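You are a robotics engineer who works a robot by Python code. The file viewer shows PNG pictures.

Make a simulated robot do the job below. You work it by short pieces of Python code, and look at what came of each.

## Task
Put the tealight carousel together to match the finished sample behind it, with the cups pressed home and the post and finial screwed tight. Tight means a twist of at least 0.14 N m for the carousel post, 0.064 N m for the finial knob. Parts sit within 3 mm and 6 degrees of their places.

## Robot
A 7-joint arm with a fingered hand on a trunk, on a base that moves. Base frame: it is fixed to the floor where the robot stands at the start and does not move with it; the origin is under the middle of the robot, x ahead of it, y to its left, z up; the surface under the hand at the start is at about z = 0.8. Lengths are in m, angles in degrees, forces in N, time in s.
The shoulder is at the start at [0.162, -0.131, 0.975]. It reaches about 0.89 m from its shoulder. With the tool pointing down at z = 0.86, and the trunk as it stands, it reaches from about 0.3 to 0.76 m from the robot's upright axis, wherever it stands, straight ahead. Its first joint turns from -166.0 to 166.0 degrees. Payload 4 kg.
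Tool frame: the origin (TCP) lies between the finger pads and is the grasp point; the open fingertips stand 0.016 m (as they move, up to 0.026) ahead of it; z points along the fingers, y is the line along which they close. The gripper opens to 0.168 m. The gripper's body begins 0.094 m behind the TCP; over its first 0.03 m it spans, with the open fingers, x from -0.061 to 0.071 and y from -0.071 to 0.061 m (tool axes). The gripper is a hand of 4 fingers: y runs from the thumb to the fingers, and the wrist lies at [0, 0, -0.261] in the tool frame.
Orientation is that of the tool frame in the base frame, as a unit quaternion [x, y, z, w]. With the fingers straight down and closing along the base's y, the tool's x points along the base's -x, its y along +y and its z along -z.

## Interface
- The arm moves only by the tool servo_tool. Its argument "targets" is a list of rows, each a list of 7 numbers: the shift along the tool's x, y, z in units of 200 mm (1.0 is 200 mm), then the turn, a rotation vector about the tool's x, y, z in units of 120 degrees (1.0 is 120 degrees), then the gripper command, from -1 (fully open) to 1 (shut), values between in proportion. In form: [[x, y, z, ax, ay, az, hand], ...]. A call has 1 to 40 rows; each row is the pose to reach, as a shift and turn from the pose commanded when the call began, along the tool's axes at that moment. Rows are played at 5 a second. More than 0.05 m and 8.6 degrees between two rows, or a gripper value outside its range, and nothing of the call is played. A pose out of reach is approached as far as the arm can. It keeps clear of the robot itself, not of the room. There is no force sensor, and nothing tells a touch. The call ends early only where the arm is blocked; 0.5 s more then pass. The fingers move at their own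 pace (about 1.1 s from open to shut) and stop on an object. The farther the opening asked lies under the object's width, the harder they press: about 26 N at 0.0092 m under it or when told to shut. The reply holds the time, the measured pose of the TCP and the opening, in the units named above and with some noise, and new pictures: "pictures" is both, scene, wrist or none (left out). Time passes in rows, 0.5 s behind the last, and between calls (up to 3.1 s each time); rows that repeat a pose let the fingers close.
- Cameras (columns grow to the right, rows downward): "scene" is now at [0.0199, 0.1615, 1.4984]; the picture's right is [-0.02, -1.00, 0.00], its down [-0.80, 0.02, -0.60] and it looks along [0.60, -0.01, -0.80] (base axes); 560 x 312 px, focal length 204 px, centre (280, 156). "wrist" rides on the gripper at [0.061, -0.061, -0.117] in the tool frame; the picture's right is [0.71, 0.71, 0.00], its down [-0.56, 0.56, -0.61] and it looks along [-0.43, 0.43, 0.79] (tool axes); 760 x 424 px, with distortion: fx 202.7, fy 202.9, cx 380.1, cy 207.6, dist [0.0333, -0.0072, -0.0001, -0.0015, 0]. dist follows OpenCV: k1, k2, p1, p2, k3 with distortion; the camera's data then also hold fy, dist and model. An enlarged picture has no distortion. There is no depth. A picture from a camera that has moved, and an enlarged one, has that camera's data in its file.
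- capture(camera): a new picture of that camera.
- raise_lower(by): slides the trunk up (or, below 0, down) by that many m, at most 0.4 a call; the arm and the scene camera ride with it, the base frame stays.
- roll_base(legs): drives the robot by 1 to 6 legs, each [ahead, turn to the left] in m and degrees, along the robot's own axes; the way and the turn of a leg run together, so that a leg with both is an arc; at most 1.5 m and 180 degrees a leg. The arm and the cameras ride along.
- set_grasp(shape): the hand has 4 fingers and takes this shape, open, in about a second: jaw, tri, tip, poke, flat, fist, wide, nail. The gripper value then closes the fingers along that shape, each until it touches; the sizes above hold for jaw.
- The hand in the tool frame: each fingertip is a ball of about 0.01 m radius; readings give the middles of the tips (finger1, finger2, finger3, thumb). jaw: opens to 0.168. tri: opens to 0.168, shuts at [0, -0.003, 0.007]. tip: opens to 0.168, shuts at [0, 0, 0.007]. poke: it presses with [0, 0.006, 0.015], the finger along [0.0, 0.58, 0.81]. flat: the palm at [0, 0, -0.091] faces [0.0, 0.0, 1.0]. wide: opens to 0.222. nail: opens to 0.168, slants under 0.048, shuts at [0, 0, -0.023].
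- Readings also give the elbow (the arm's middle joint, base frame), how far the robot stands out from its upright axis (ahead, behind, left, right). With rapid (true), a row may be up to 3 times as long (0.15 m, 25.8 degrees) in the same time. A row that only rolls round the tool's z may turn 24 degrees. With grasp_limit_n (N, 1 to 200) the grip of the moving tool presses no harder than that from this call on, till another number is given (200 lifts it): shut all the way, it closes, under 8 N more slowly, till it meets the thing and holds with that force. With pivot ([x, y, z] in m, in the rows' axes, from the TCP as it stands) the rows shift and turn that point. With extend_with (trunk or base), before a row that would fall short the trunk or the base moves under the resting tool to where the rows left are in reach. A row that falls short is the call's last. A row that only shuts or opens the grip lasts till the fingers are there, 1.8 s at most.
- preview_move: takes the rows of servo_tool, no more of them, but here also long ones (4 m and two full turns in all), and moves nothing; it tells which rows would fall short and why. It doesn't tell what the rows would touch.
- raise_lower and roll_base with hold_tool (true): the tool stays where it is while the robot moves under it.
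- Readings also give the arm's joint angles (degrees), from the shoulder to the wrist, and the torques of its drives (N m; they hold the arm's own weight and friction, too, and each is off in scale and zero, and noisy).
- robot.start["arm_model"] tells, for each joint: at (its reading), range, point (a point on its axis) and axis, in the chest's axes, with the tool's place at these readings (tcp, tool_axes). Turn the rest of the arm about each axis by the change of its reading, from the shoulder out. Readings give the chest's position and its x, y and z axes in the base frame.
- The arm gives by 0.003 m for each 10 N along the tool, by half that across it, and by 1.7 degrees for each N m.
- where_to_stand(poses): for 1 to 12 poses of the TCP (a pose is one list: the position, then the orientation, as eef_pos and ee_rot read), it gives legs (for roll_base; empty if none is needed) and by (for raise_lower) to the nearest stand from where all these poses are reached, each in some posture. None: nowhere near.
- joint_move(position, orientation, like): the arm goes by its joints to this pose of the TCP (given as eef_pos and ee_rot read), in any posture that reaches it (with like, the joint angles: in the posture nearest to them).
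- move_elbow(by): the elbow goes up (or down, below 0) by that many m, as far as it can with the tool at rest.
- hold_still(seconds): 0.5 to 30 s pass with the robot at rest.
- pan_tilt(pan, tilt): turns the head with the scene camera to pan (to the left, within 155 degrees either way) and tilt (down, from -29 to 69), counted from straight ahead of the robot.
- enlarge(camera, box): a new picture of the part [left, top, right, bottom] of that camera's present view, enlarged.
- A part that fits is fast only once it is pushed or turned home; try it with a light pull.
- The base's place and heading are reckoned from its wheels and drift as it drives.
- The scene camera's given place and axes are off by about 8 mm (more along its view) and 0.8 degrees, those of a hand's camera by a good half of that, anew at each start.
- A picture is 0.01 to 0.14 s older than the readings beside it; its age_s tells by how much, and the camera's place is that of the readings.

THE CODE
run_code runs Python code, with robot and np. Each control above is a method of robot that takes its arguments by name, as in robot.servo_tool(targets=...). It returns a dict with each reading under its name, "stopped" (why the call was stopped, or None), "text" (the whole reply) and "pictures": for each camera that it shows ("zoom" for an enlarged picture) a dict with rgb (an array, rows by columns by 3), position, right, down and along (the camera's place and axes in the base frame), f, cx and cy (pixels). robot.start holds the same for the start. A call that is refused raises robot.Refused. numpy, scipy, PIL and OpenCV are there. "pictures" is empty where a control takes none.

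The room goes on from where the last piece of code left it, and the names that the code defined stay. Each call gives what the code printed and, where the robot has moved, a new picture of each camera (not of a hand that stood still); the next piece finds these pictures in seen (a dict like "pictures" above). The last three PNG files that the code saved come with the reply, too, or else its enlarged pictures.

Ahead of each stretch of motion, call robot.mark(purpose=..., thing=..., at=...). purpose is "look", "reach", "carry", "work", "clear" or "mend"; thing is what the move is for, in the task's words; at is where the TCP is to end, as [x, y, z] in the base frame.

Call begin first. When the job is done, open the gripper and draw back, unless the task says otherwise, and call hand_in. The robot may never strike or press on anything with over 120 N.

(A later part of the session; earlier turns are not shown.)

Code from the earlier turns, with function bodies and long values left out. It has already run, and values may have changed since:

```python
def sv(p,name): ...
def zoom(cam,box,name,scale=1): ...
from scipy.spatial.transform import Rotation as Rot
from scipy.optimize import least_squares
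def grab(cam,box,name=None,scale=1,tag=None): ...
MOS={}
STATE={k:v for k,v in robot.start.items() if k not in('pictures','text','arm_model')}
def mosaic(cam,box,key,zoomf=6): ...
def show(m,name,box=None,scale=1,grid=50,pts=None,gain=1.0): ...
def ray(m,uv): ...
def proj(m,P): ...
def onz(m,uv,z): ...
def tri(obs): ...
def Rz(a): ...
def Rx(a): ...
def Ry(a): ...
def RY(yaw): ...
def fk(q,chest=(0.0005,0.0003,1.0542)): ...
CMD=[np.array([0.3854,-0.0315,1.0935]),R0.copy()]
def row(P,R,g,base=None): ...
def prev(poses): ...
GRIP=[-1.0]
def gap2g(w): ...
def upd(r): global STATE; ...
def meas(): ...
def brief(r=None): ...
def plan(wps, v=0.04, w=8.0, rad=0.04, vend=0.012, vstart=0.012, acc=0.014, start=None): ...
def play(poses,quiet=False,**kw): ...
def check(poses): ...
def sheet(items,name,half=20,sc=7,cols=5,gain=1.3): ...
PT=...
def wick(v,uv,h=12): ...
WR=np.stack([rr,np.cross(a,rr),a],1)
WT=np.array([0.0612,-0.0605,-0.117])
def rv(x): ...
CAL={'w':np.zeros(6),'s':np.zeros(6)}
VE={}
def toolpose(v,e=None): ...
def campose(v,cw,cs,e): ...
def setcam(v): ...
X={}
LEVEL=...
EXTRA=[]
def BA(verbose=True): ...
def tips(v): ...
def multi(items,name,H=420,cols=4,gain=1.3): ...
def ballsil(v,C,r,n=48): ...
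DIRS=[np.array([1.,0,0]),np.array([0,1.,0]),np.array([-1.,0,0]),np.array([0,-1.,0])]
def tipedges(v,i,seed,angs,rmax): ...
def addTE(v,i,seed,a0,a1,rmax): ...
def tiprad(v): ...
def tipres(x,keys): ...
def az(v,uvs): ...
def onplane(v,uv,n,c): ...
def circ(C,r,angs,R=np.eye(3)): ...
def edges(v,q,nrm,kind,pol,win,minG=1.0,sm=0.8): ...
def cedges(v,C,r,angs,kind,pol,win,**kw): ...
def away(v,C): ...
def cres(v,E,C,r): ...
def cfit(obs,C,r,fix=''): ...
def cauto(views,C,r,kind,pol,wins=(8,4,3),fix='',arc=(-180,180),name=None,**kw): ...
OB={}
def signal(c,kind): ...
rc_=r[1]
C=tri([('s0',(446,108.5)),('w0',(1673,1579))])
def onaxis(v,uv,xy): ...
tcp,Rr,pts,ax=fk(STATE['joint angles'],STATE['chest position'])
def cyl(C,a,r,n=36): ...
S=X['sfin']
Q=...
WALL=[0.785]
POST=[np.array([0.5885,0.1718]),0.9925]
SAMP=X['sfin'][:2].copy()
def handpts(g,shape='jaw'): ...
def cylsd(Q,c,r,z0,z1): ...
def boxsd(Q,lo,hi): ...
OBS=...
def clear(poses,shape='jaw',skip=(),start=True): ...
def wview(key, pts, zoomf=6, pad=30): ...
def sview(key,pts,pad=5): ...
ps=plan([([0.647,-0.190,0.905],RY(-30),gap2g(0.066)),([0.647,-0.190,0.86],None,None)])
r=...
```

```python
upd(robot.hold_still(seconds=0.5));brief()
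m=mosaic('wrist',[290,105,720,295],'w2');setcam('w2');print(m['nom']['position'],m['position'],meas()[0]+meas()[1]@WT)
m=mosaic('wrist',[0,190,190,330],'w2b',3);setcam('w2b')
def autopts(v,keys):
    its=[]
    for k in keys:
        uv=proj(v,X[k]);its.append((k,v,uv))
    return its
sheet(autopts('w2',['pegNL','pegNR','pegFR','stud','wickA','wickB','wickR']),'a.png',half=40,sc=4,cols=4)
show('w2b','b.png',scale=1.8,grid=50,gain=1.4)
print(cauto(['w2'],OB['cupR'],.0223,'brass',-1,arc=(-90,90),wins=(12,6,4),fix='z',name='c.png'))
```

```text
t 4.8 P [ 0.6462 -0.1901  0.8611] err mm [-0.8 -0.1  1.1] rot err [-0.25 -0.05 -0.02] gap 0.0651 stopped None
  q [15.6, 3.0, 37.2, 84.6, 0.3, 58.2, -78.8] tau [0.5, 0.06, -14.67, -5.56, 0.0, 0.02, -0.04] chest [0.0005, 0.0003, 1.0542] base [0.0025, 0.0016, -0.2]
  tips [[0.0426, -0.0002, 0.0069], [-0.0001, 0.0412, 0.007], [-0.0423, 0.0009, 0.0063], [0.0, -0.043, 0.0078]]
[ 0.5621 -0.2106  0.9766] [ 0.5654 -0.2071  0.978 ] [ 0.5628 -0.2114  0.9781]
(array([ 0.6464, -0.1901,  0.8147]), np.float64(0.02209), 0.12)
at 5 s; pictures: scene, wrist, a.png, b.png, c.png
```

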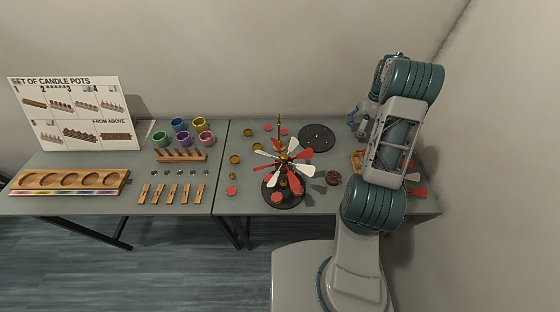

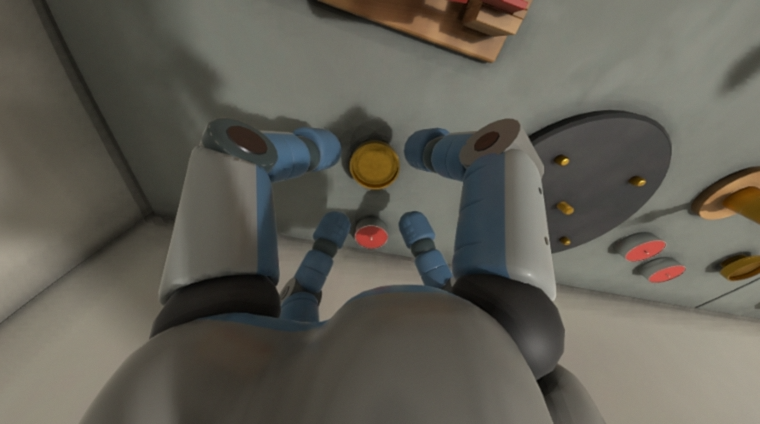

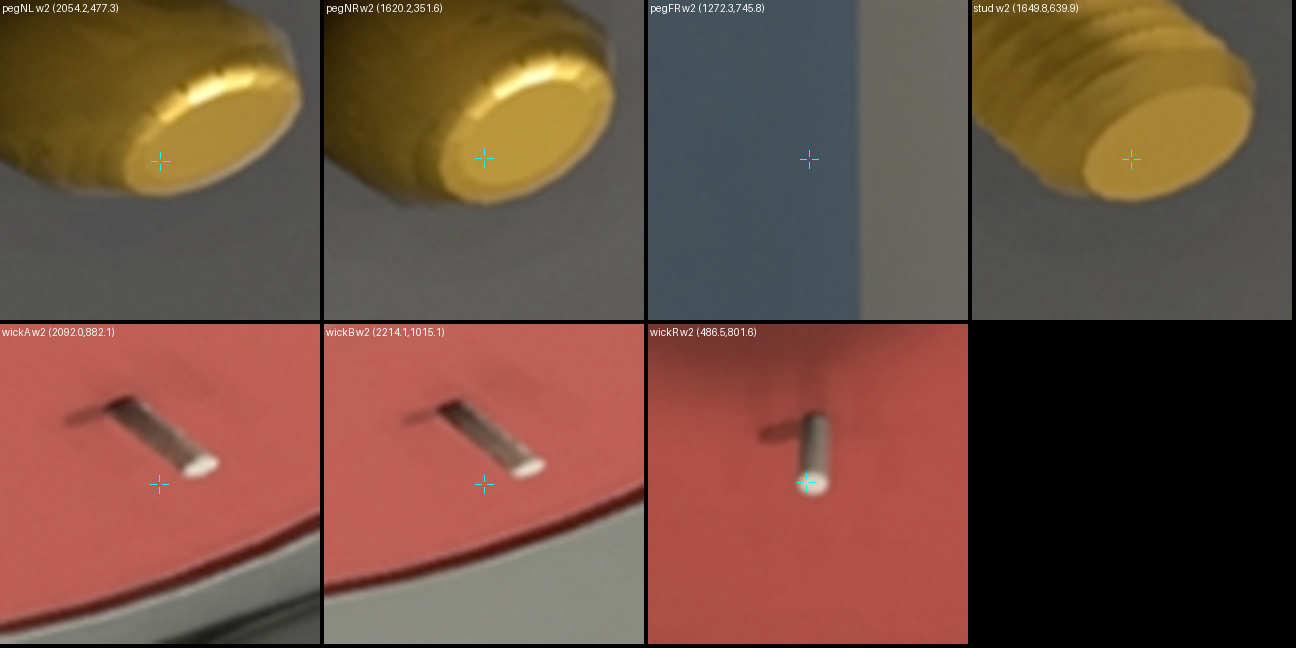

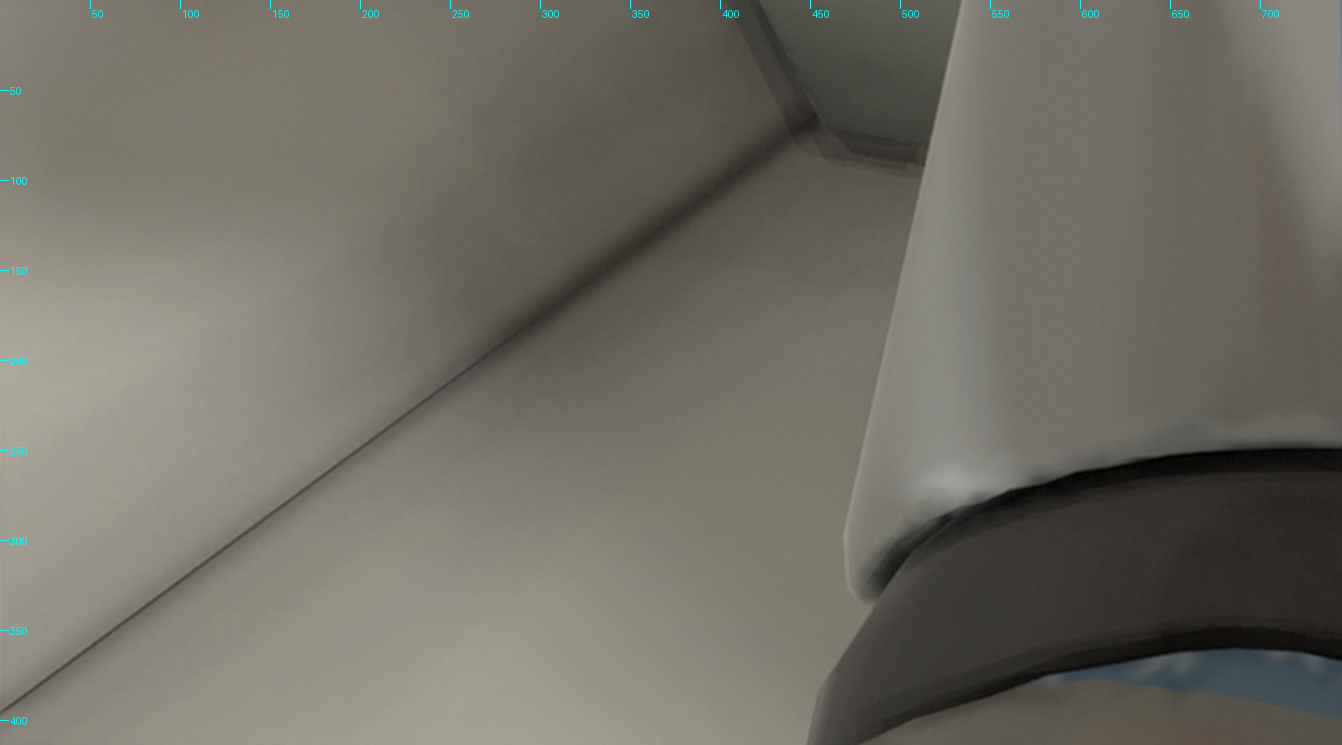

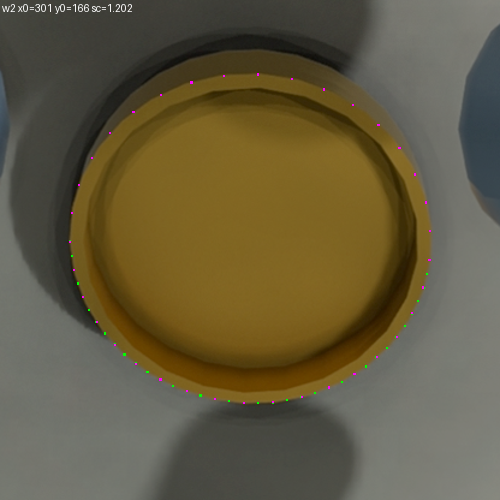

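```python
def addoff(v,d,sc):
    for k,(dx,dy) in d.items(): PT[k][v]=tuple(proj(v,X[k])+np.array([dx,dy])/sc)
addoff('w2',{'pegNL':(212-160,131-161),'pegNR':(526.5-484,130-158),'stud':(1168-1131,142.5-159),'wickA':(200.5-159,466-484),'wickB':(528-484,467-484),'wickR':(813-806,483-482)},4)
src=open('/dev/null').read()
def BA(verbose=True,free=None):
    ks=[k for k in PT if len(PT[k])>=2];vs=sorted({v for k in ks for v in PT[k]})
    for k in ks:
        if k not in X: X[k]=tri(list(PT[k].items()))[0]
    x0=np.r_[CAL['w'],CAL['s'],np.concatenate([VE.get(v,np.zeros(6)) for v in vs]),np.concatenate([X[k] for k in ks])]
    nv=len(vs);TP={v:toolpose(v,np.zeros(6)) for v in vs};ob={v:[(i,k) for i,k in enumerate(ks) if v in PT[k]] for v in vs}
    UV={v:np.array([PT[k][v] for i,k in ob[v]]) for v in vs};WG={v:np.array([2 if k[0] in 'LR' or k=='sfin' else 1 for i,k in ob[v]]) for v in vs}
    def res(x,det=False):
        cw,cs=x[:6],x[6:12];E=x[12:12+6*nv].reshape(-1,6);PP=x[12+6*nv:].reshape(-1,3);Pk=dict(zip(ks,PP))
        out=[cw[:3]/0.004,cw[3:]/0.008,cs[:3]/0.008,cs[3:]/0.014];cams={};dd={}
        for v,e in zip(vs,E):
            m=MOS[v];P,R=cams[v]=campose(v,cw,cs,e)
            if m['cam']=='wrist':
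                out+=[e[:3]/0.0005,e[3:]/0.001]
                Pt,Rt=TP[v];out.append((Pt+e[:3]+rv(e[3:])@Rt@WT-m['nom']['position'])/0.0007)
            else: out+=[e[:3]/0.0002,e[3:]/0.0002]
            d=(PP[[i for i,k in ob[v]]]-P)@R;r=d[:,:2]/d[:,2:]*m['f']+[m['cx'],m['cy']]-UV[v]
            sg=(0.5+0*d[:,2] if m['cam']=='scene' else np.maximum(0.8,0.00012*m['f']/d[:,2]))*WG[v];z=r/sg[:,None]
            out.append((z/np.sqrt(np.maximum(1,np.linalg.norm(z,axis=1)/2))[:,None]).ravel())
            if det:
                for (i,k),q in zip(ob[v],r): dd[k,v]=q
        for g,s in LEVEL:
            z=np.array([Pk[k][2] for k in g if k in Pk])
            if len(z): out.append((z-z.mean())/s)
        for f in EXTRA: out.append(f(Pk,cams,cw))
        return dd if det else np.concatenate(out)
    s=least_squares(res,x0,x_scale=1e-3,method='lm');x=s.x
    C=np.linalg.inv(s.jac.T@s.jac);sd=np.sqrt(np.diag(C))
    CAL['w']=x[:6];CAL['s']=x[6:12]
    for v,e in zip(vs,x[12:12+6*nv].reshape(-1,6)): VE[v]=e
    for k,p in zip(ks,x[12+6*nv:].reshape(-1,3)): X[k]=p
    for v in MOS:
        if v[-1] in 'bcd' and v[:-1] in VE: VE[v]=VE[v[:-1]]
        setcam(v)
    print('cost',round(s.cost,1),'n',len(s.fun)-len(x))
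    print('wrist',1000*x[:3],np.degrees(x[3:6]),'sd',1000*sd[:3],np.degrees(sd[3:6]));print('scene',1000*x[6:9],np.degrees(x[9:12]))
    if verbose:
        dd=res(x,True)
        for v in vs: print(v,np.round(1000*VE[v][:3],2),np.round(np.degrees(VE[v][3:]),3))
        for k,q in zip(ks,sd[12+6*nv:].reshape(-1,3)): print(k,X[k],'sd',np.round(1000*q,1),{v:round(float(np.linalg.norm(dd[k,v])),1) for v in PT[k]})
BA()
L=[az('w1',[(33,694.5),(653,586)]),az('s0',[(1155.4,82),(1177,47)]),az('w2b',[(1,395.5),(260,205)])]
A=np.array([[-np.sin(a.mean()),np.cos(a.mean())] for o,a in L]);b=np.array([n@o for n,(o,a) in zip(A,L)]);print([np.degrees(a) for o,a in L])
c=np.linalg.lstsq(A,b,rcond=None)[0];print('wall corner',c,A@c-b)
print(cauto(['w2','w1','s1'],OB['cupR'],.0223,'brass',-1,arc=(-65,90),wins=(6,4)))
```

```text
cost 16.3 n 80
wrist [-0.0742  4.9731  0.085 ] [0.2468 0.3098 0.1041] sd [0.2948 0.2937 0.4952] [0.1297 0.1136 0.1611]
scene [-4.0323 -4.1881  1.6098] [-0.2793 -0.8031 -0.6595]
s0 [-0.    0.03 -0.03] [0.001 0.001 0.001]
s1 [ 0.01 -0.03  0.03] [-0.001 -0.001 -0.001]
w0 [0.53 0.01 0.25] [-0.036 -0.025  0.036]
w1 [-0.72  0.48 -0.35] [-0.012 -0.001  0.001]
w2 [-0.15  0.21 -0.55] [ 0.041 -0.011 -0.049]
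pegNL [0.5979 0.0424 0.8185] sd [1.2 0.8 0.9] {'s0': 0.3, 'w0': 0.4, 'w1': 0.1, 'w2': 0.2}
pegNR [ 0.5982 -0.038   0.8185] sd [0.9 0.7 0.9] {'s0': 0.3, 'w0': 0.4, 'w1': 0.2, 'w2': 0.1}
pegFL [0.6785 0.0425 0.8185] sd [1.4 0.9 0.9] {'s0': 0.1, 'w0': 0.1, 'w1': 0.0}
pegFR [ 0.6787 -0.038   0.8184] sd [1.1 0.8 0.9] {'s1': 0.1, 'w0': 0.3, 'w1': 0.2}
stud [0.6384 0.0022 0.823 ] sd [1.1 0.8 0.9] {'s1': 0.1, 'w0': 0.2, 'w1': 0.1, 'w2': 0.2}
wickA [0.6696 0.1475 0.8169] sd [1.6 1.  1. ] {'s0': 0.2, 'w0': 0.0, 'w1': 0.7, 'w2': 0.2}
wickB [0.6973 0.2208 0.8168] sd [1.9 1.2 1.1] {'s0': 0.3, 'w0': 0.4, 'w2': 0.2}
wickR [ 0.732  -0.1721  0.8169] sd [1.  0.8 1.1] {'s0': 0.3, 'w1': 0.2, 'w2': 0.4}
wickC [0.3699 0.3502 0.8168] sd [1.9 1.6 1.1] {'s0': 0.1, 'w1': 0.3}
swick1 [0.3334 0.1786 0.8408] sd [1.4 1.3 0.9] {'s0': 0.1, 'w0': 0.3, 'w1': 0.1}
swick2 [0.3611 0.103  0.8408] sd [1.2 1.1 0.9] {'s0': 0.0, 'w0': 0.0}
hubtop [ 0.4225 -0.039   0.8351] sd [0.9 0.8 1.3] {'s0': 0.1, 'w0': 0.1}
sfin [0.3852 0.1549 1.0216] sd [1.2 1.2 0.8] {'s0': 0.9, 'w1': 0.7}
L2in [ 0.4095 -0.1452  0.8446] sd [0.6 0.7 1. ] {'s0': 0.8, 'w0': 0.9, 'w1': 1.0}
L3in [ 0.4716 -0.1449  0.8443] sd [0.6 0.6 1. ] {'s1': 0.7, 'w0': 1.2, 'w1': 0.4}
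L4in [ 0.5335 -0.1447  0.8442] sd [0.8 0.6 1. ] {'s0': 0.7, 'w0': 2.4, 'w1': 1.4}
R4in [ 0.5339 -0.2698  0.8442] sd [0.7 0.6 1. ] {'s0': 0.2, 'w0': 1.7, 'w1': 0.9}
L1in [ 0.3482 -0.1452  0.8443] sd [0.6 0.8 1. ] {'s0': 0.5, 'w0': 0.4}
L2out [ 0.4094 -0.1792  0.8454] sd [0.9 0.9 2.3] {'s0': 0.0, 'w0': 0.0}
[array([-37.0899, -37.1194]), array([-37.7976, -37.794 ]), array([-44.8279, -44.8393])]
wall corner [ 0.7813 -0.4217] [ 0.0001 -0.0001  0.    ]
(array([ 0.6444, -0.19  ,  0.8171]), np.float64(0.0217), 0.17)
at 5 s; pictures: none, as the robot has not moved
```

```python
WALL[0]=0.780;POST[0]=np.array([0.5868,0.1703]);POST[1]=0.9935;SAMP[:]=X['sfin'][:2]
r=cauto(['w2'],[.6455,-.19,.8158],.0221,'brass',-1,arc=(-90,90),wins=(8,4),fix='z');print(r)
c=r[0]
ps=plan([([c[0]+0.0005,c[1],0.8175],None,None)],v=0.02,vend=0.006)
play(ps+[(ps[-1][0],ps[-1][1],1.0)],grasp_limit_n=25)
```

```text
(array([ 0.645 , -0.1899,  0.8158]), np.float64(0.02185), 0.13)
t 7.6 P [ 0.6438 -0.1891  0.8185] err mm [-1.7  0.8  1. ] rot err [-0.25 -0.05 -0.02] gap 0.04 stopped None
  q [15.7, 3.0, 41.4, 86.7, 0.3, 51.8, -78.8] tau [0.47, 0.1, -15.04, -5.51, 0.06, 0.02, -0.03] chest [0.0006, 0.0003, 1.0542] base [0.0025, 0.0016, -0.2]
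  tips [[0.0269, 0.0001, 0.0061], [-0.0002, 0.0288, 0.0057], [-0.0281, 0.0, 0.0059], [-0.0001, -0.0265, 0.0066]]
at 8 s; pictures: scene, wrist
```

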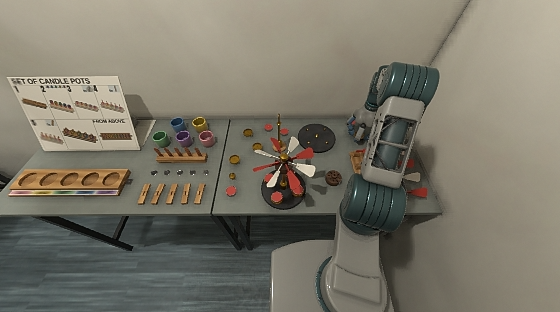

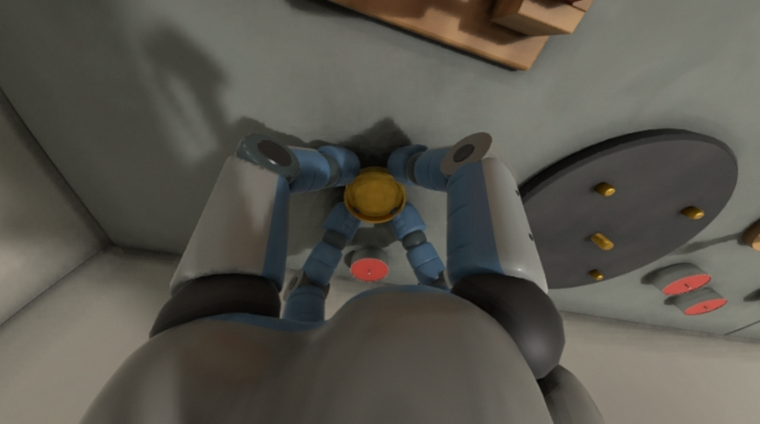

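```python
m=mosaic('wrist',[312,135,438,290],'w3');setcam('w3')
m=mosaic('wrist',[585,175,720,320],'w3b');setcam('w3b')
show('w3','a.png',scale=1.2,gain=1.3)
r=cauto(['w3'],[.645,-.19,.8158],.0221,'brass',-1,arc=(-180,180),wins=(12,6,4),fix='r',name='b.png');print(r)
P,R=meas();print('in tool',R.T@(r[0]-P))
sheet(autopts('w3b',['pegNL','pegNR','pegFL','stud','wickA','wickB'])+autopts('w3',['wickR']),'c.png',half=40,sc=4,cols=4)
```

```text
(array([ 0.6469, -0.1896,  0.8139]), np.float64(0.0221), 1.61)
in tool [-0.0029  0.0012  0.0046]
at 8 s; pictures: a.png, b.png, c.png
```

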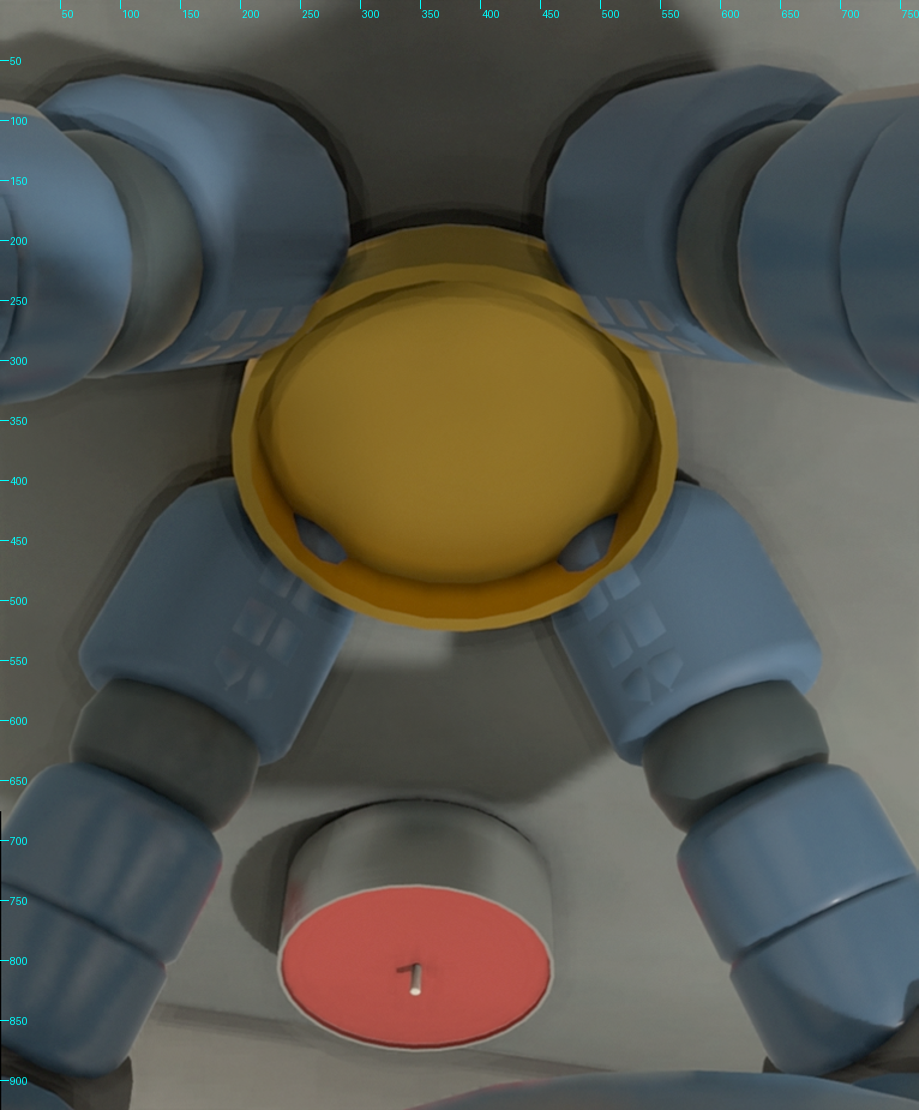

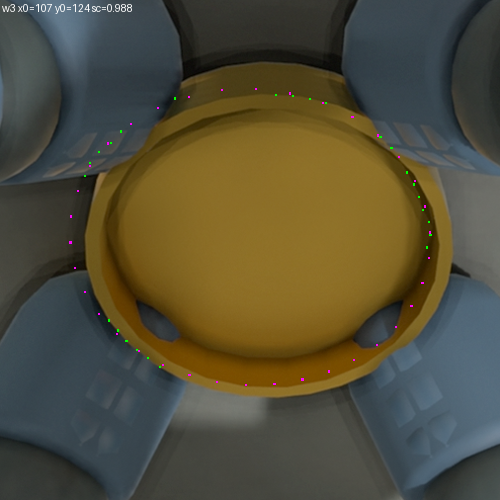

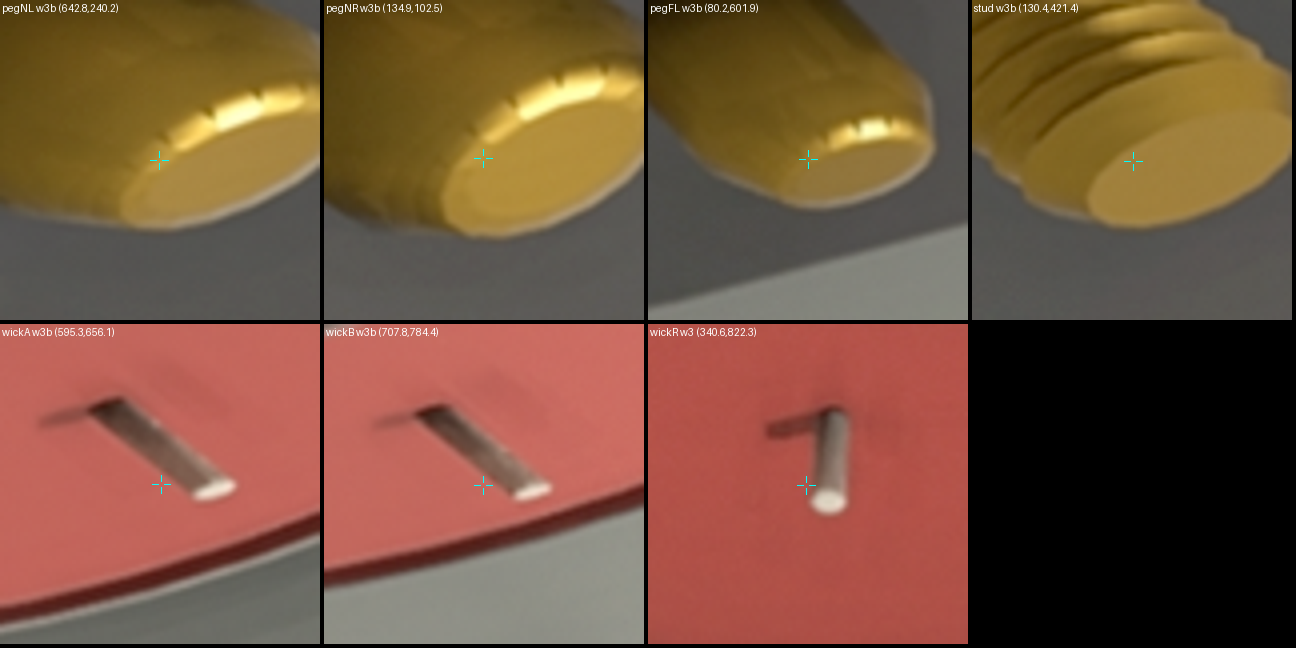

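```python
def addoff(v,d,sc):
    for k,(dx,dy) in d.items():
        uv=proj(v,X[k])+np.array([dx,dy])/sc;v0=v
        if v[-1] in 'bcd':
            v0=v[:-1];a,b=MOS[v],MOS[v0];uv=(uv-[a['cx'],a['cy']])*b['f']/a['f']+[b['cx'],b['cy']]
        PT[k][v0]=tuple(uv)
addoff('w3b',{'pegFL':(856-808,163-159),'stud':(1195-1133,168.5-161),'wickA':(214-161,489-484),'wickB':(532-483,490-485)},4)
addoff('w3',{'wickR':(829-806,502-485)},4)
BA(False)
for v in['w0','w1','w2','w3']: print(v,np.round(1000*VE[v][:3],2),np.round(np.degrees(VE[v][3:]),3))
for k in['pegFR','pegFL','pegNL','pegNR','stud','wickR']: print(k,X[k])
def rimfit(v,C,r_out=.0225,r_in=.0205,name=None,wins=(10,5,3),z=None):
    C=np.array(C,float)
    for w in wins:
        a=away(v,C);ao=a+np.r_[np.arange(-25,26,3),np.arange(65,110,3),np.arange(-110,-65,3)]
        Eo=cedges(v,C,r_out,ao,'B',1,w,minG=.5);Ei=cedges(v,C,r_in,a+np.arange(-180,180,4),'lum',1,min(w,5),minG=.5)
        def f(x): return np.r_[cres(v,Eo,x[:3],r_out if z is None else x[4]),cres(v,Ei,x[:3],x[3]),0 if z is None else (x[2]-z)*1e6,(x[4]-r_out)*10]
        s=least_squares(f,np.r_[C,r_in,r_out],loss='cauchy',f_scale=.7,x_scale=1e-3);C=s.x[:3];r_in=s.x[3];r_out=r_out if z is None else s.x[4]
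    if name: multi([(v,proj(v,C),230,[np.vstack([Eo,Ei]),proj(v,np.vstack([circ(C,r_out,np.arange(0,360,10)),circ(C,r_in,np.arange(0,360,10))]))])],name,800,1)
    return C,round(r_out,5),round(r_in,5),round(np.median(np.abs(s.fun)),2)
for z in(.815,.816,.817):
    print(rimfit('w2',onz('w2',proj('w2',cauto(['w2'],[.645,-.19,.8158],.0221,'brass',-1,arc=(-90,90),wins=(8,4),fix='z')[0]),z),.022,.020,z=z,name='b.png'))
    print('   ',rimfit('w3',onz('w3',(379,380),z),.022,.020,z=z,name='a.png'))
```

```text
cost 23.4 n 93
wrist [-0.0977  4.9644  0.0845] [0.1882 0.3675 0.1273] sd [0.2941 0.2917 0.4952] [0.1111 0.1081 0.1518]
scene [-3.6639 -4.2351  1.9663] [-0.2591 -0.8349 -0.6437]
w0 [ 0.61 -0.1   0.3 ] [-0.05  -0.034  0.038]
w1 [-0.74  0.65 -0.34] [-0.018 -0.011  0.013]
w2 [-0.38  0.78 -0.32] [ 0.032 -0.008 -0.038]
w3 [ 0.46 -0.11 -0.6 ] [ 0.027  0.005 -0.033]
pegFR [ 0.6783 -0.0376  0.8192]
pegFL [0.678  0.0428 0.8193]
pegNL [0.5977 0.0427 0.8193]
pegNR [ 0.5979 -0.0377  0.8192]
stud [0.638  0.0025 0.8239]
wickR [ 0.7312 -0.1714  0.8179]
(array([ 0.6455, -0.1889,  0.815 ]), np.float64(0.02195), np.float64(0.02031), np.float64(0.31))
    (array([ 0.6457, -0.1876,  0.815 ]), np.float64(0.02231), np.float64(0.01944), np.float64(0.67))
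(array([ 0.645, -0.189,  0.816]), np.float64(0.02181), np.float64(0.02018), np.float64(0.31))
    (array([ 0.6463, -0.1873,  0.816 ]), np.float64(0.02206), np.float64(0.02045), np.float64(0.35))
(array([ 0.6445, -0.1892,  0.817 ]), np.float64(0.02168), np.float64(0.02006), np.float64(0.31))
    (array([ 0.6456, -0.1875,  0.817 ]), np.float64(0.02187), np.float64(0.02028), np.float64(0.37))
at 8 s; pictures: b.png, a.png
```

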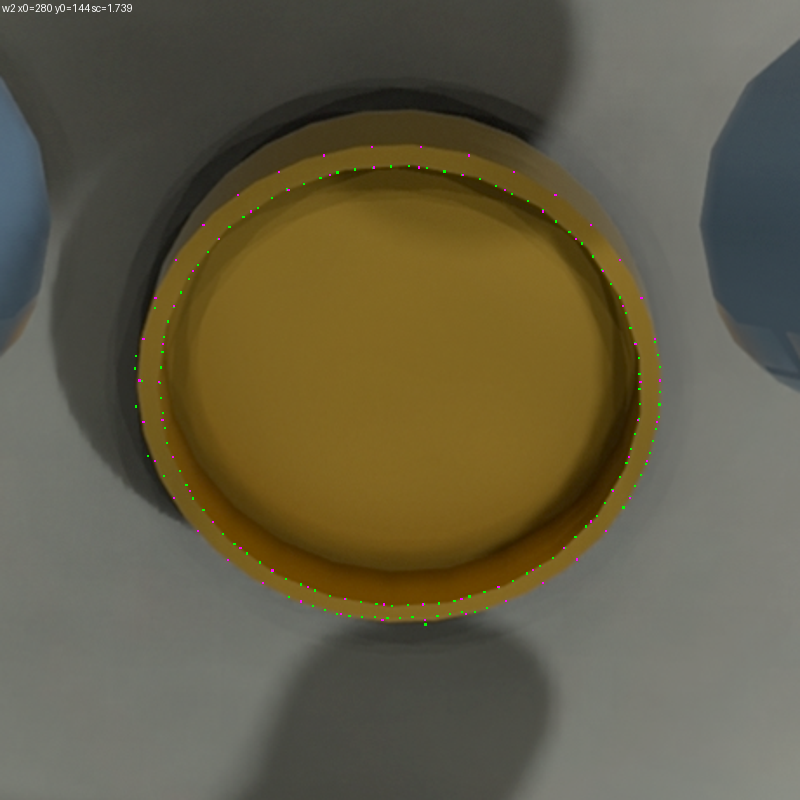

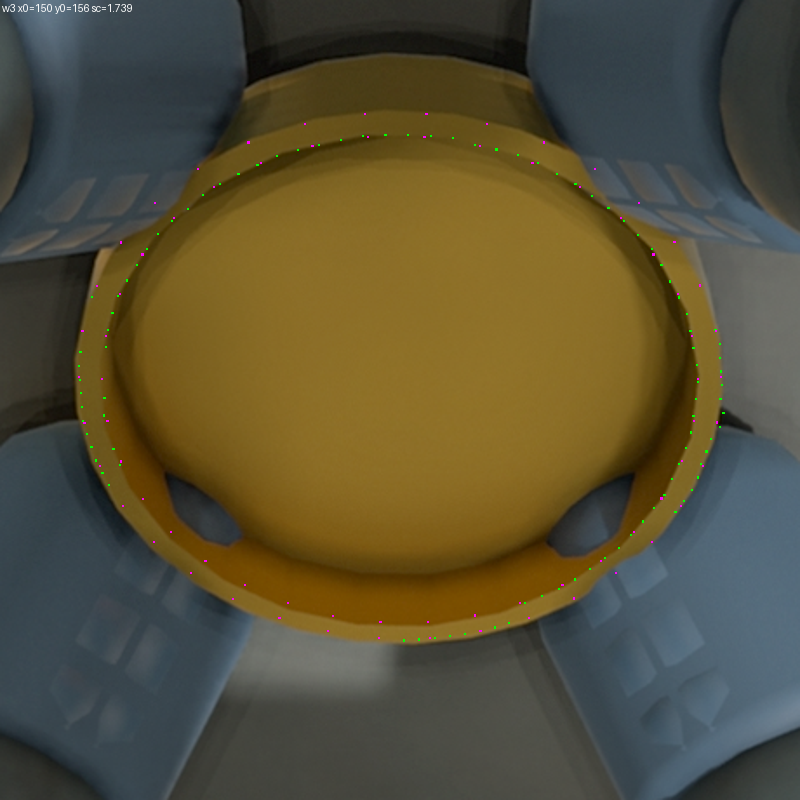

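```python
def ringedges(v,C,Rr,r,angs,kind,pol,win,**kw):
    angs=np.asarray(angs,float);q=proj(v,circ(C,r,angs,Rr));tg=proj(v,circ(C,r,angs+.5,Rr))-proj(v,circ(C,r,angs-.5,Rr));n=np.stack([tg[:,1],-tg[:,0]],1);n/=np.linalg.norm(n,axis=1)[:,None]
    n*=np.sign(((q-proj(v,C))*n).sum(1))[:,None]
    return edges(v,q,n,kind,pol,win,**kw)
def ringres(v,E,C,Rr,r):
    if len(E)==0: return np.zeros(0)
    m=MOS[v];d=m['along']+np.outer((E[:,0]-m['cx'])/m['f'],m['right'])+np.outer((E[:,1]-m['cy'])/m['f'],m['down']);n=Rr[:,2]
    Q=m['position']+d*(((C-m['position'])@n)/(d@n))[:,None];u=Q-C;u/=np.linalg.norm(u,axis=1)[:,None]
    p=proj(v,C+r*u);tg=proj(v,C+r*u+1e-4*np.cross(n,u))-p;nn=np.stack([tg[:,1],-tg[:,0]],1);nn/=np.linalg.norm(nn,axis=1)[:,None]
    return ((E-p)*nn).sum(1)
def body(v,C,rings,wins=(12,8,5,3),tilt=True,z=None,name=None,T0=(0,0),scale=False,half=None):
    # rings: (dz, r, angles from 'away', kind, pol, max window). fits centre and tilt of a round part
    x=np.r_[C,T0,1.0]
    for w in wins:
        a=away(v,x[:3]);Rr=rv([x[3],x[4],0])
        Es=[ringedges(v,x[:3]+Rr[:,2]*dz,Rr,r*x[5],a+np.asarray(an),kind,pol,min(w,mw),minG=.5) if w<=2*mw else np.zeros((0,2)) for dz,r,an,kind,pol,mw in rings]
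        def f(y):
            Rr=rv([y[3],y[4],0])
            return np.concatenate([ringres(v,E,y[:3]+Rr[:,2]*g[0],Rr,g[1]*y[5]) for E,g in zip(Es,rings)]+[y[3:5]/((0.05 if w<=8 else 0.01) if tilt else 1e-5)*.5,[0 if z is None else (y[2]-z)*1e5,(y[5]-1)*(1 if scale else 1e4)]])
        s=least_squares(f,x,loss='soft_l1' if w>5 else 'cauchy',f_scale=.7,x_scale=[1e-3]*3+[.03]*3);x=s.x
        if z is not None: x[2]=z
    Rr=rv([x[3],x[4],0])
    if name:
        pp=proj(v,np.vstack([circ(x[:3]+Rr[:,2]*g[0],g[1]*x[5],np.arange(0,360,10),Rr) for g in rings]));multi([(v,(pp.min(0)+pp.max(0))/2,half or int(np.ptp(pp,axis=0).max()*.62),[np.vstack(Es),pp])],name,800,1)
    return dict(C=x[:3],tilt=np.round(np.degrees(x[3:5]),2),R=Rr,s=round(x[5],4),res=round(float(np.median(np.abs(s.fun))),2))
AO=np.r_[np.arange(-24,25,3),np.arange(66,105,3),np.arange(-102,-65,3)]
CUP=[(0,.0218,AO,'brass',-1,20),(0,.0202,np.arange(-180,180,4),'lum',1,4)]
print(body('w2',[.6447,-.1891,.8165],CUP,tilt=False,name='b.png'))
b=body('w3',onz('w3',(379,378),.8175),CUP,wins=(20,12,8,5,3),name='a.png');print(b)
P,R=toolpose('w3');held=R.T@(b['C']-P);print(held)
tg=X['pegFR'][:2]-(RY(-30)@held)[:2]
ps=plan([([CMD[0][0],CMD[0][1],0.865],None,None),([*tg,0.865],None,None),([*tg,0.843],None,None)],vend=0.006,rad=0.03);clear(ps)
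if check(ps):
    robot.mark(purpose='carry',thing='cup',at=[*tg,0.83]);play(ps)
```

```text
{'C': array([ 0.645 , -0.1891,  0.8162]), 'tilt': array([-0., -0.]), 'R': array([[ 1.,  0., -0.],
       [ 0.,  1.,  0.],
       [ 0., -0.,  1.]]), 's': np.float64(1.0), 'res': 0.36}
{'C': array([ 0.6451, -0.1876,  0.8179]), 'tilt': array([-0.61, -0.71]), 'R': array([[ 0.9999,  0.0001, -0.0124],
       [ 0.0001,  0.9999,  0.0106],
       [ 0.0124, -0.0106,  0.9999]]), 's': np.float64(1.0), 'res': 0.39}
[0.     0.0018 0.    ]
clear: {'post': 155, 'sample': 171, 'wall': 38, 'rack': 30, 'pots': 422}
9 rows: every row is in reach
t 9.8 P [ 0.6789 -0.0378  0.8455] err mm [1.5 1.4 2.5] rot err [-0.22  0.06 -0.02] gap 0.0396 stopped None
  q [4.7, -1.6, 39.6, 83.9, 0.4, 56.5, -63.3] tau [0.99, 0.24, -15.19, -5.43, -0.1, -0.05, -0.04] chest [0.0006, 0.0004, 1.0542] base [0.0025, 0.0016, -0.2]
  tips [[0.0269, 0.0001, 0.0061], [-0.0002, 0.0288, 0.0057], [-0.0281, 0.0, 0.0059], [-0.0001, -0.0265, 0.0066]]
at 10 s; pictures: scene, wrist, b.png, a.png
```

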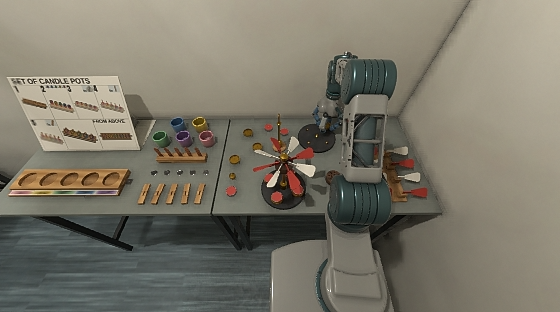

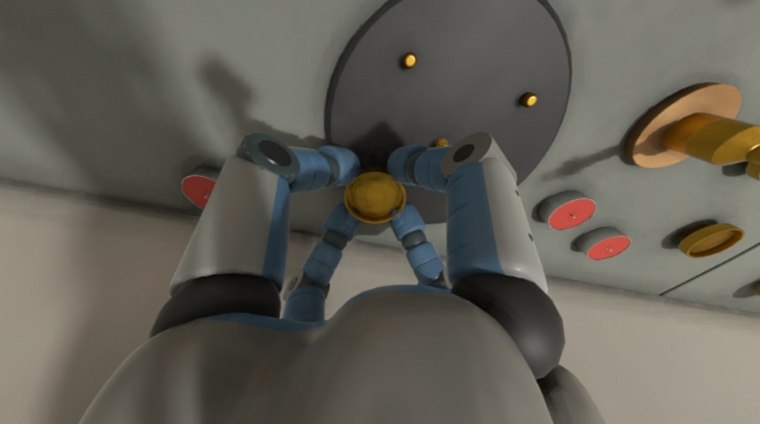

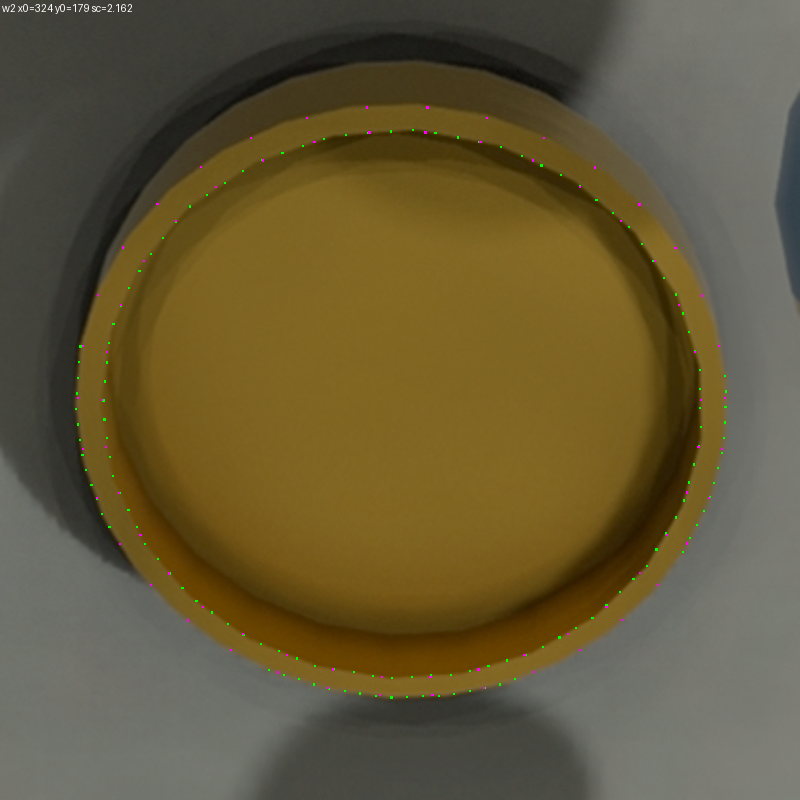

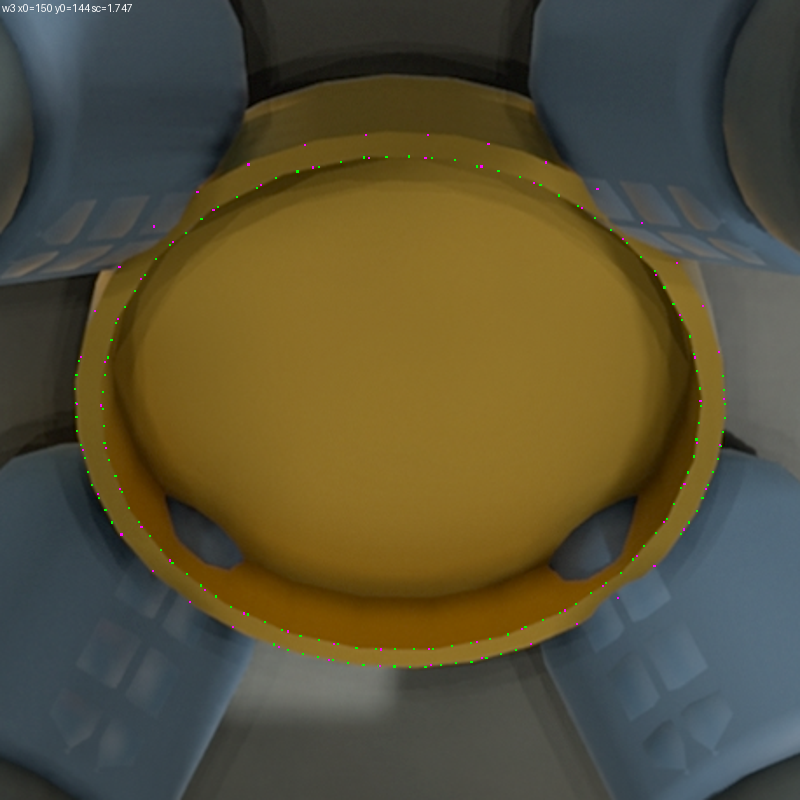

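```python
m=mosaic('wrist',[335,40,620,262],'w4');setcam('w4')
sheet(autopts('w4',['pegNL','pegNR','stud','wickA','wickB']),'a.png',half=70,sc=3,cols=3)
P,R=toolpose('w4');b=body('w4',P+R@held,CUP,name='b.png');print(b,R.T@(b['C']-P))
```

```text
{'C': array([ 0.6797, -0.0362,  0.8456]), 'tilt': array([-0.96, -1.08]), 'R': array([[ 0.9998,  0.0002, -0.0188],
       [ 0.0002,  0.9999,  0.0168],
       [ 0.0188, -0.0168,  0.9997]]), 's': np.float64(1.0), 'res': 0.38} [ 0.0001  0.0018 -0.0001]
at 10 s; pictures: a.png, b.png
```

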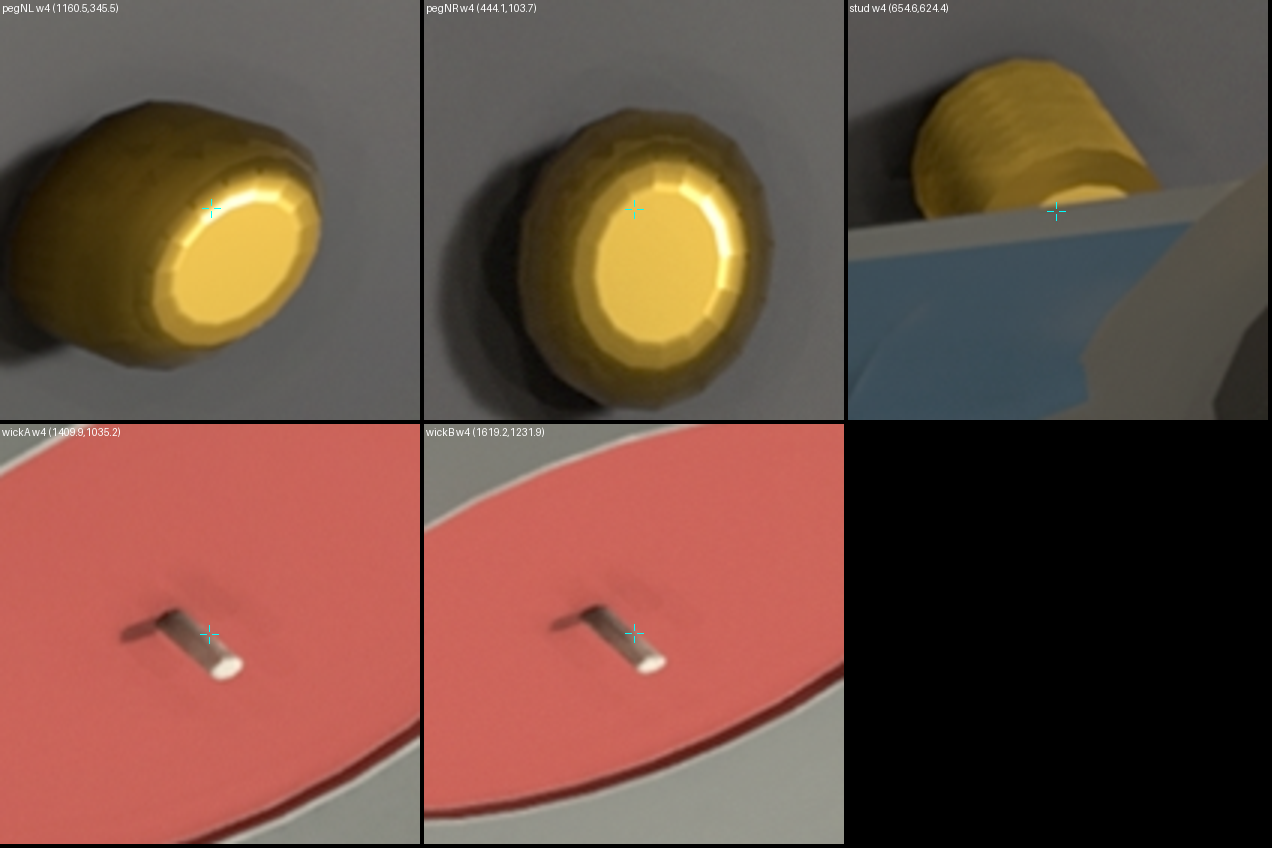

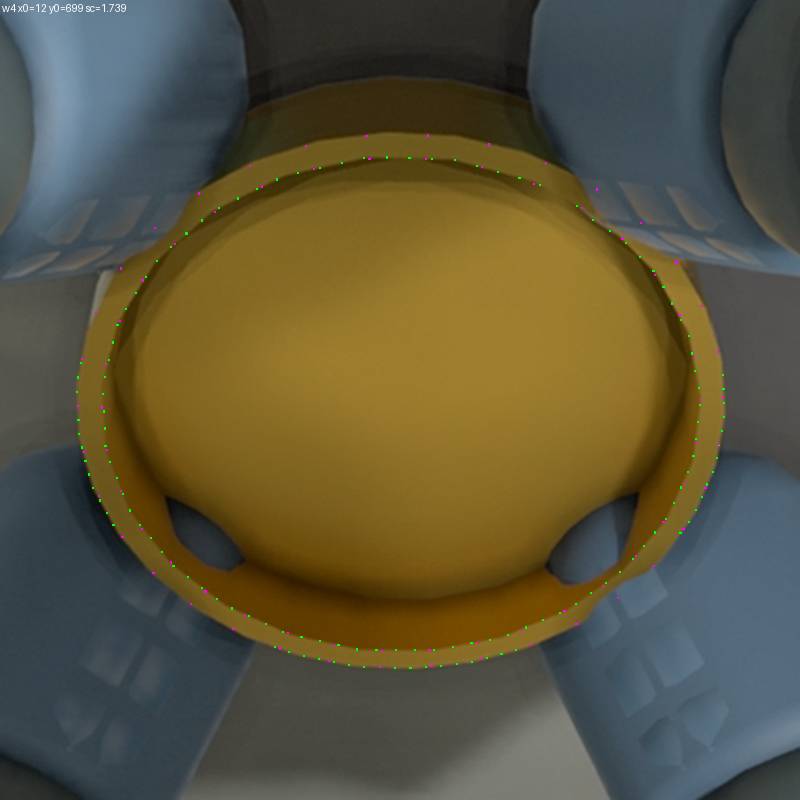

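```python
addoff('w4',{'pegNL':(27.5,50),'pegNR':(24.5,57),'wickA':(18,34),'wickB':(17,30)},3)
BA(False)
for v in['w0','w1','w2','w3','w4']: print(v,np.round(1000*VE[v][:3],2),np.round(np.degrees(VE[v][3:]),3))
for k in['pegFR','pegFL','pegNL','pegNR','stud','wickR']: print(k,X[k])
P,R=toolpose('w4');b=body('w4',P+R@held,CUP);held=R.T@(b['C']-P)
bot=b['C']-b['R'][:,2]*0.016
print('tool',P,'cmd',CMD[0],'cup',b['C'],b['tilt'],'bottom - peg',1000*(bot-X['pegFR']))
```

```text
cost 29.7 n 104
wrist [-0.154   5.0045  0.0907] [0.0453 0.2926 0.233 ] sd [0.2922 0.2896 0.4952] [0.0888 0.0794 0.1129]
scene [-4.965  -4.2031  0.7835] [-0.1742 -0.8311 -0.5029]
w0 [0.48 0.13 0.46] [-0.033 -0.027  0.06 ]
w1 [-0.71  0.67 -0.25] [-0.02  -0.017  0.023]
w2 [-0.13  0.97 -0.22] [ 0.04  -0.    -0.047]
w3 [ 0.75  0.1  -0.58] [ 0.029  0.003 -0.046]
w4 [-0.37 -0.65 -0.8 ] [-0.021 -0.004 -0.012]
pegFR [ 0.6797 -0.0371  0.8193]
pegFL [0.6796 0.0435 0.8194]
pegNL [0.599  0.0435 0.8193]
pegNR [ 0.5991 -0.037   0.8192]
stud [0.6393 0.0031 0.824 ]
wickR [ 0.7323 -0.1714  0.8182]
tool [ 0.6785 -0.0385  0.8447] cmd [ 0.6774 -0.0392  0.843 ] cup [ 0.6798 -0.0369  0.845 ] [-0.95 -1.21] bottom - peg [ 0.4387 -0.0738  9.7162]
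at 10 s; pictures: none, as the robot has not moved
```

```python
def jac(q):
    tcp,R,pts,ax=fk(q);return np.array([np.r_[np.cross(a,tcp-p),a] for p,a in zip(pts,ax)]).T
def line(P,n,g=None,R=None):
    P=np.array(P,float);R=CMD[1] if R is None else R;w=Rot.from_matrix(CMD[1].T@R).as_rotvec()
    return [(CMD[0]+(P-CMD[0])*t,CMD[1]@rv(w*t),GRIP[0] if g is None else GRIP[0]+(g-GRIP[0])*t) for t in np.arange(1,n+1)/n]
robot.mark(purpose='work',thing='cup',at=[0.678,-0.038,0.827])
play(line([CMD[0][0]-0.0003,CMD[0][1],0.8245],5))
m=mosaic('wrist',[335,40,620,262],'w5');setcam('w5')
sheet(autopts('w5',['pegNL','pegNR','stud','wickA','wickB']),'a.png',half=70,sc=3,cols=3)
P,R=toolpose('w5');b=body('w5',P+R@held,CUP,name='b.png');print(b,R.T@(b['C']-P))
```

```text
t 11.1 P [ 0.6777 -0.0387  0.8286] err mm [0.6 0.5 4.1] rot err [-0.06 -0.22 -0.13] gap 0.0396 stopped None
  q [4.8, -1.6, 41.2, 84.8, 0.1, 53.8, -63.1] tau [0.72, 0.12, -10.51, -3.22, -0.07, 0.17, 0.02] chest [-0.0, 0.0003, 1.0544] base [0.0025, 0.0016, -0.2]
  tips [[0.0269, 0.0001, 0.0061], [-0.0002, 0.0288, 0.0057], [-0.0281, 0.0, 0.0059], [-0.0001, -0.0265, 0.0066]]
{'C': array([ 0.6789, -0.0374,  0.8295]), 'tilt': array([-0.61, -1.29]), 'R': array([[ 0.9997,  0.0001, -0.0226],
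       [ 0.0001,  0.9999,  0.0107],
       [ 0.0226, -0.0107,  0.9997]]), 's': np.float64(1.0), 'res': 0.37} [-0.0004  0.0017 -0.0009]
at 11 s; pictures: scene, wrist, a.png, b.png
```

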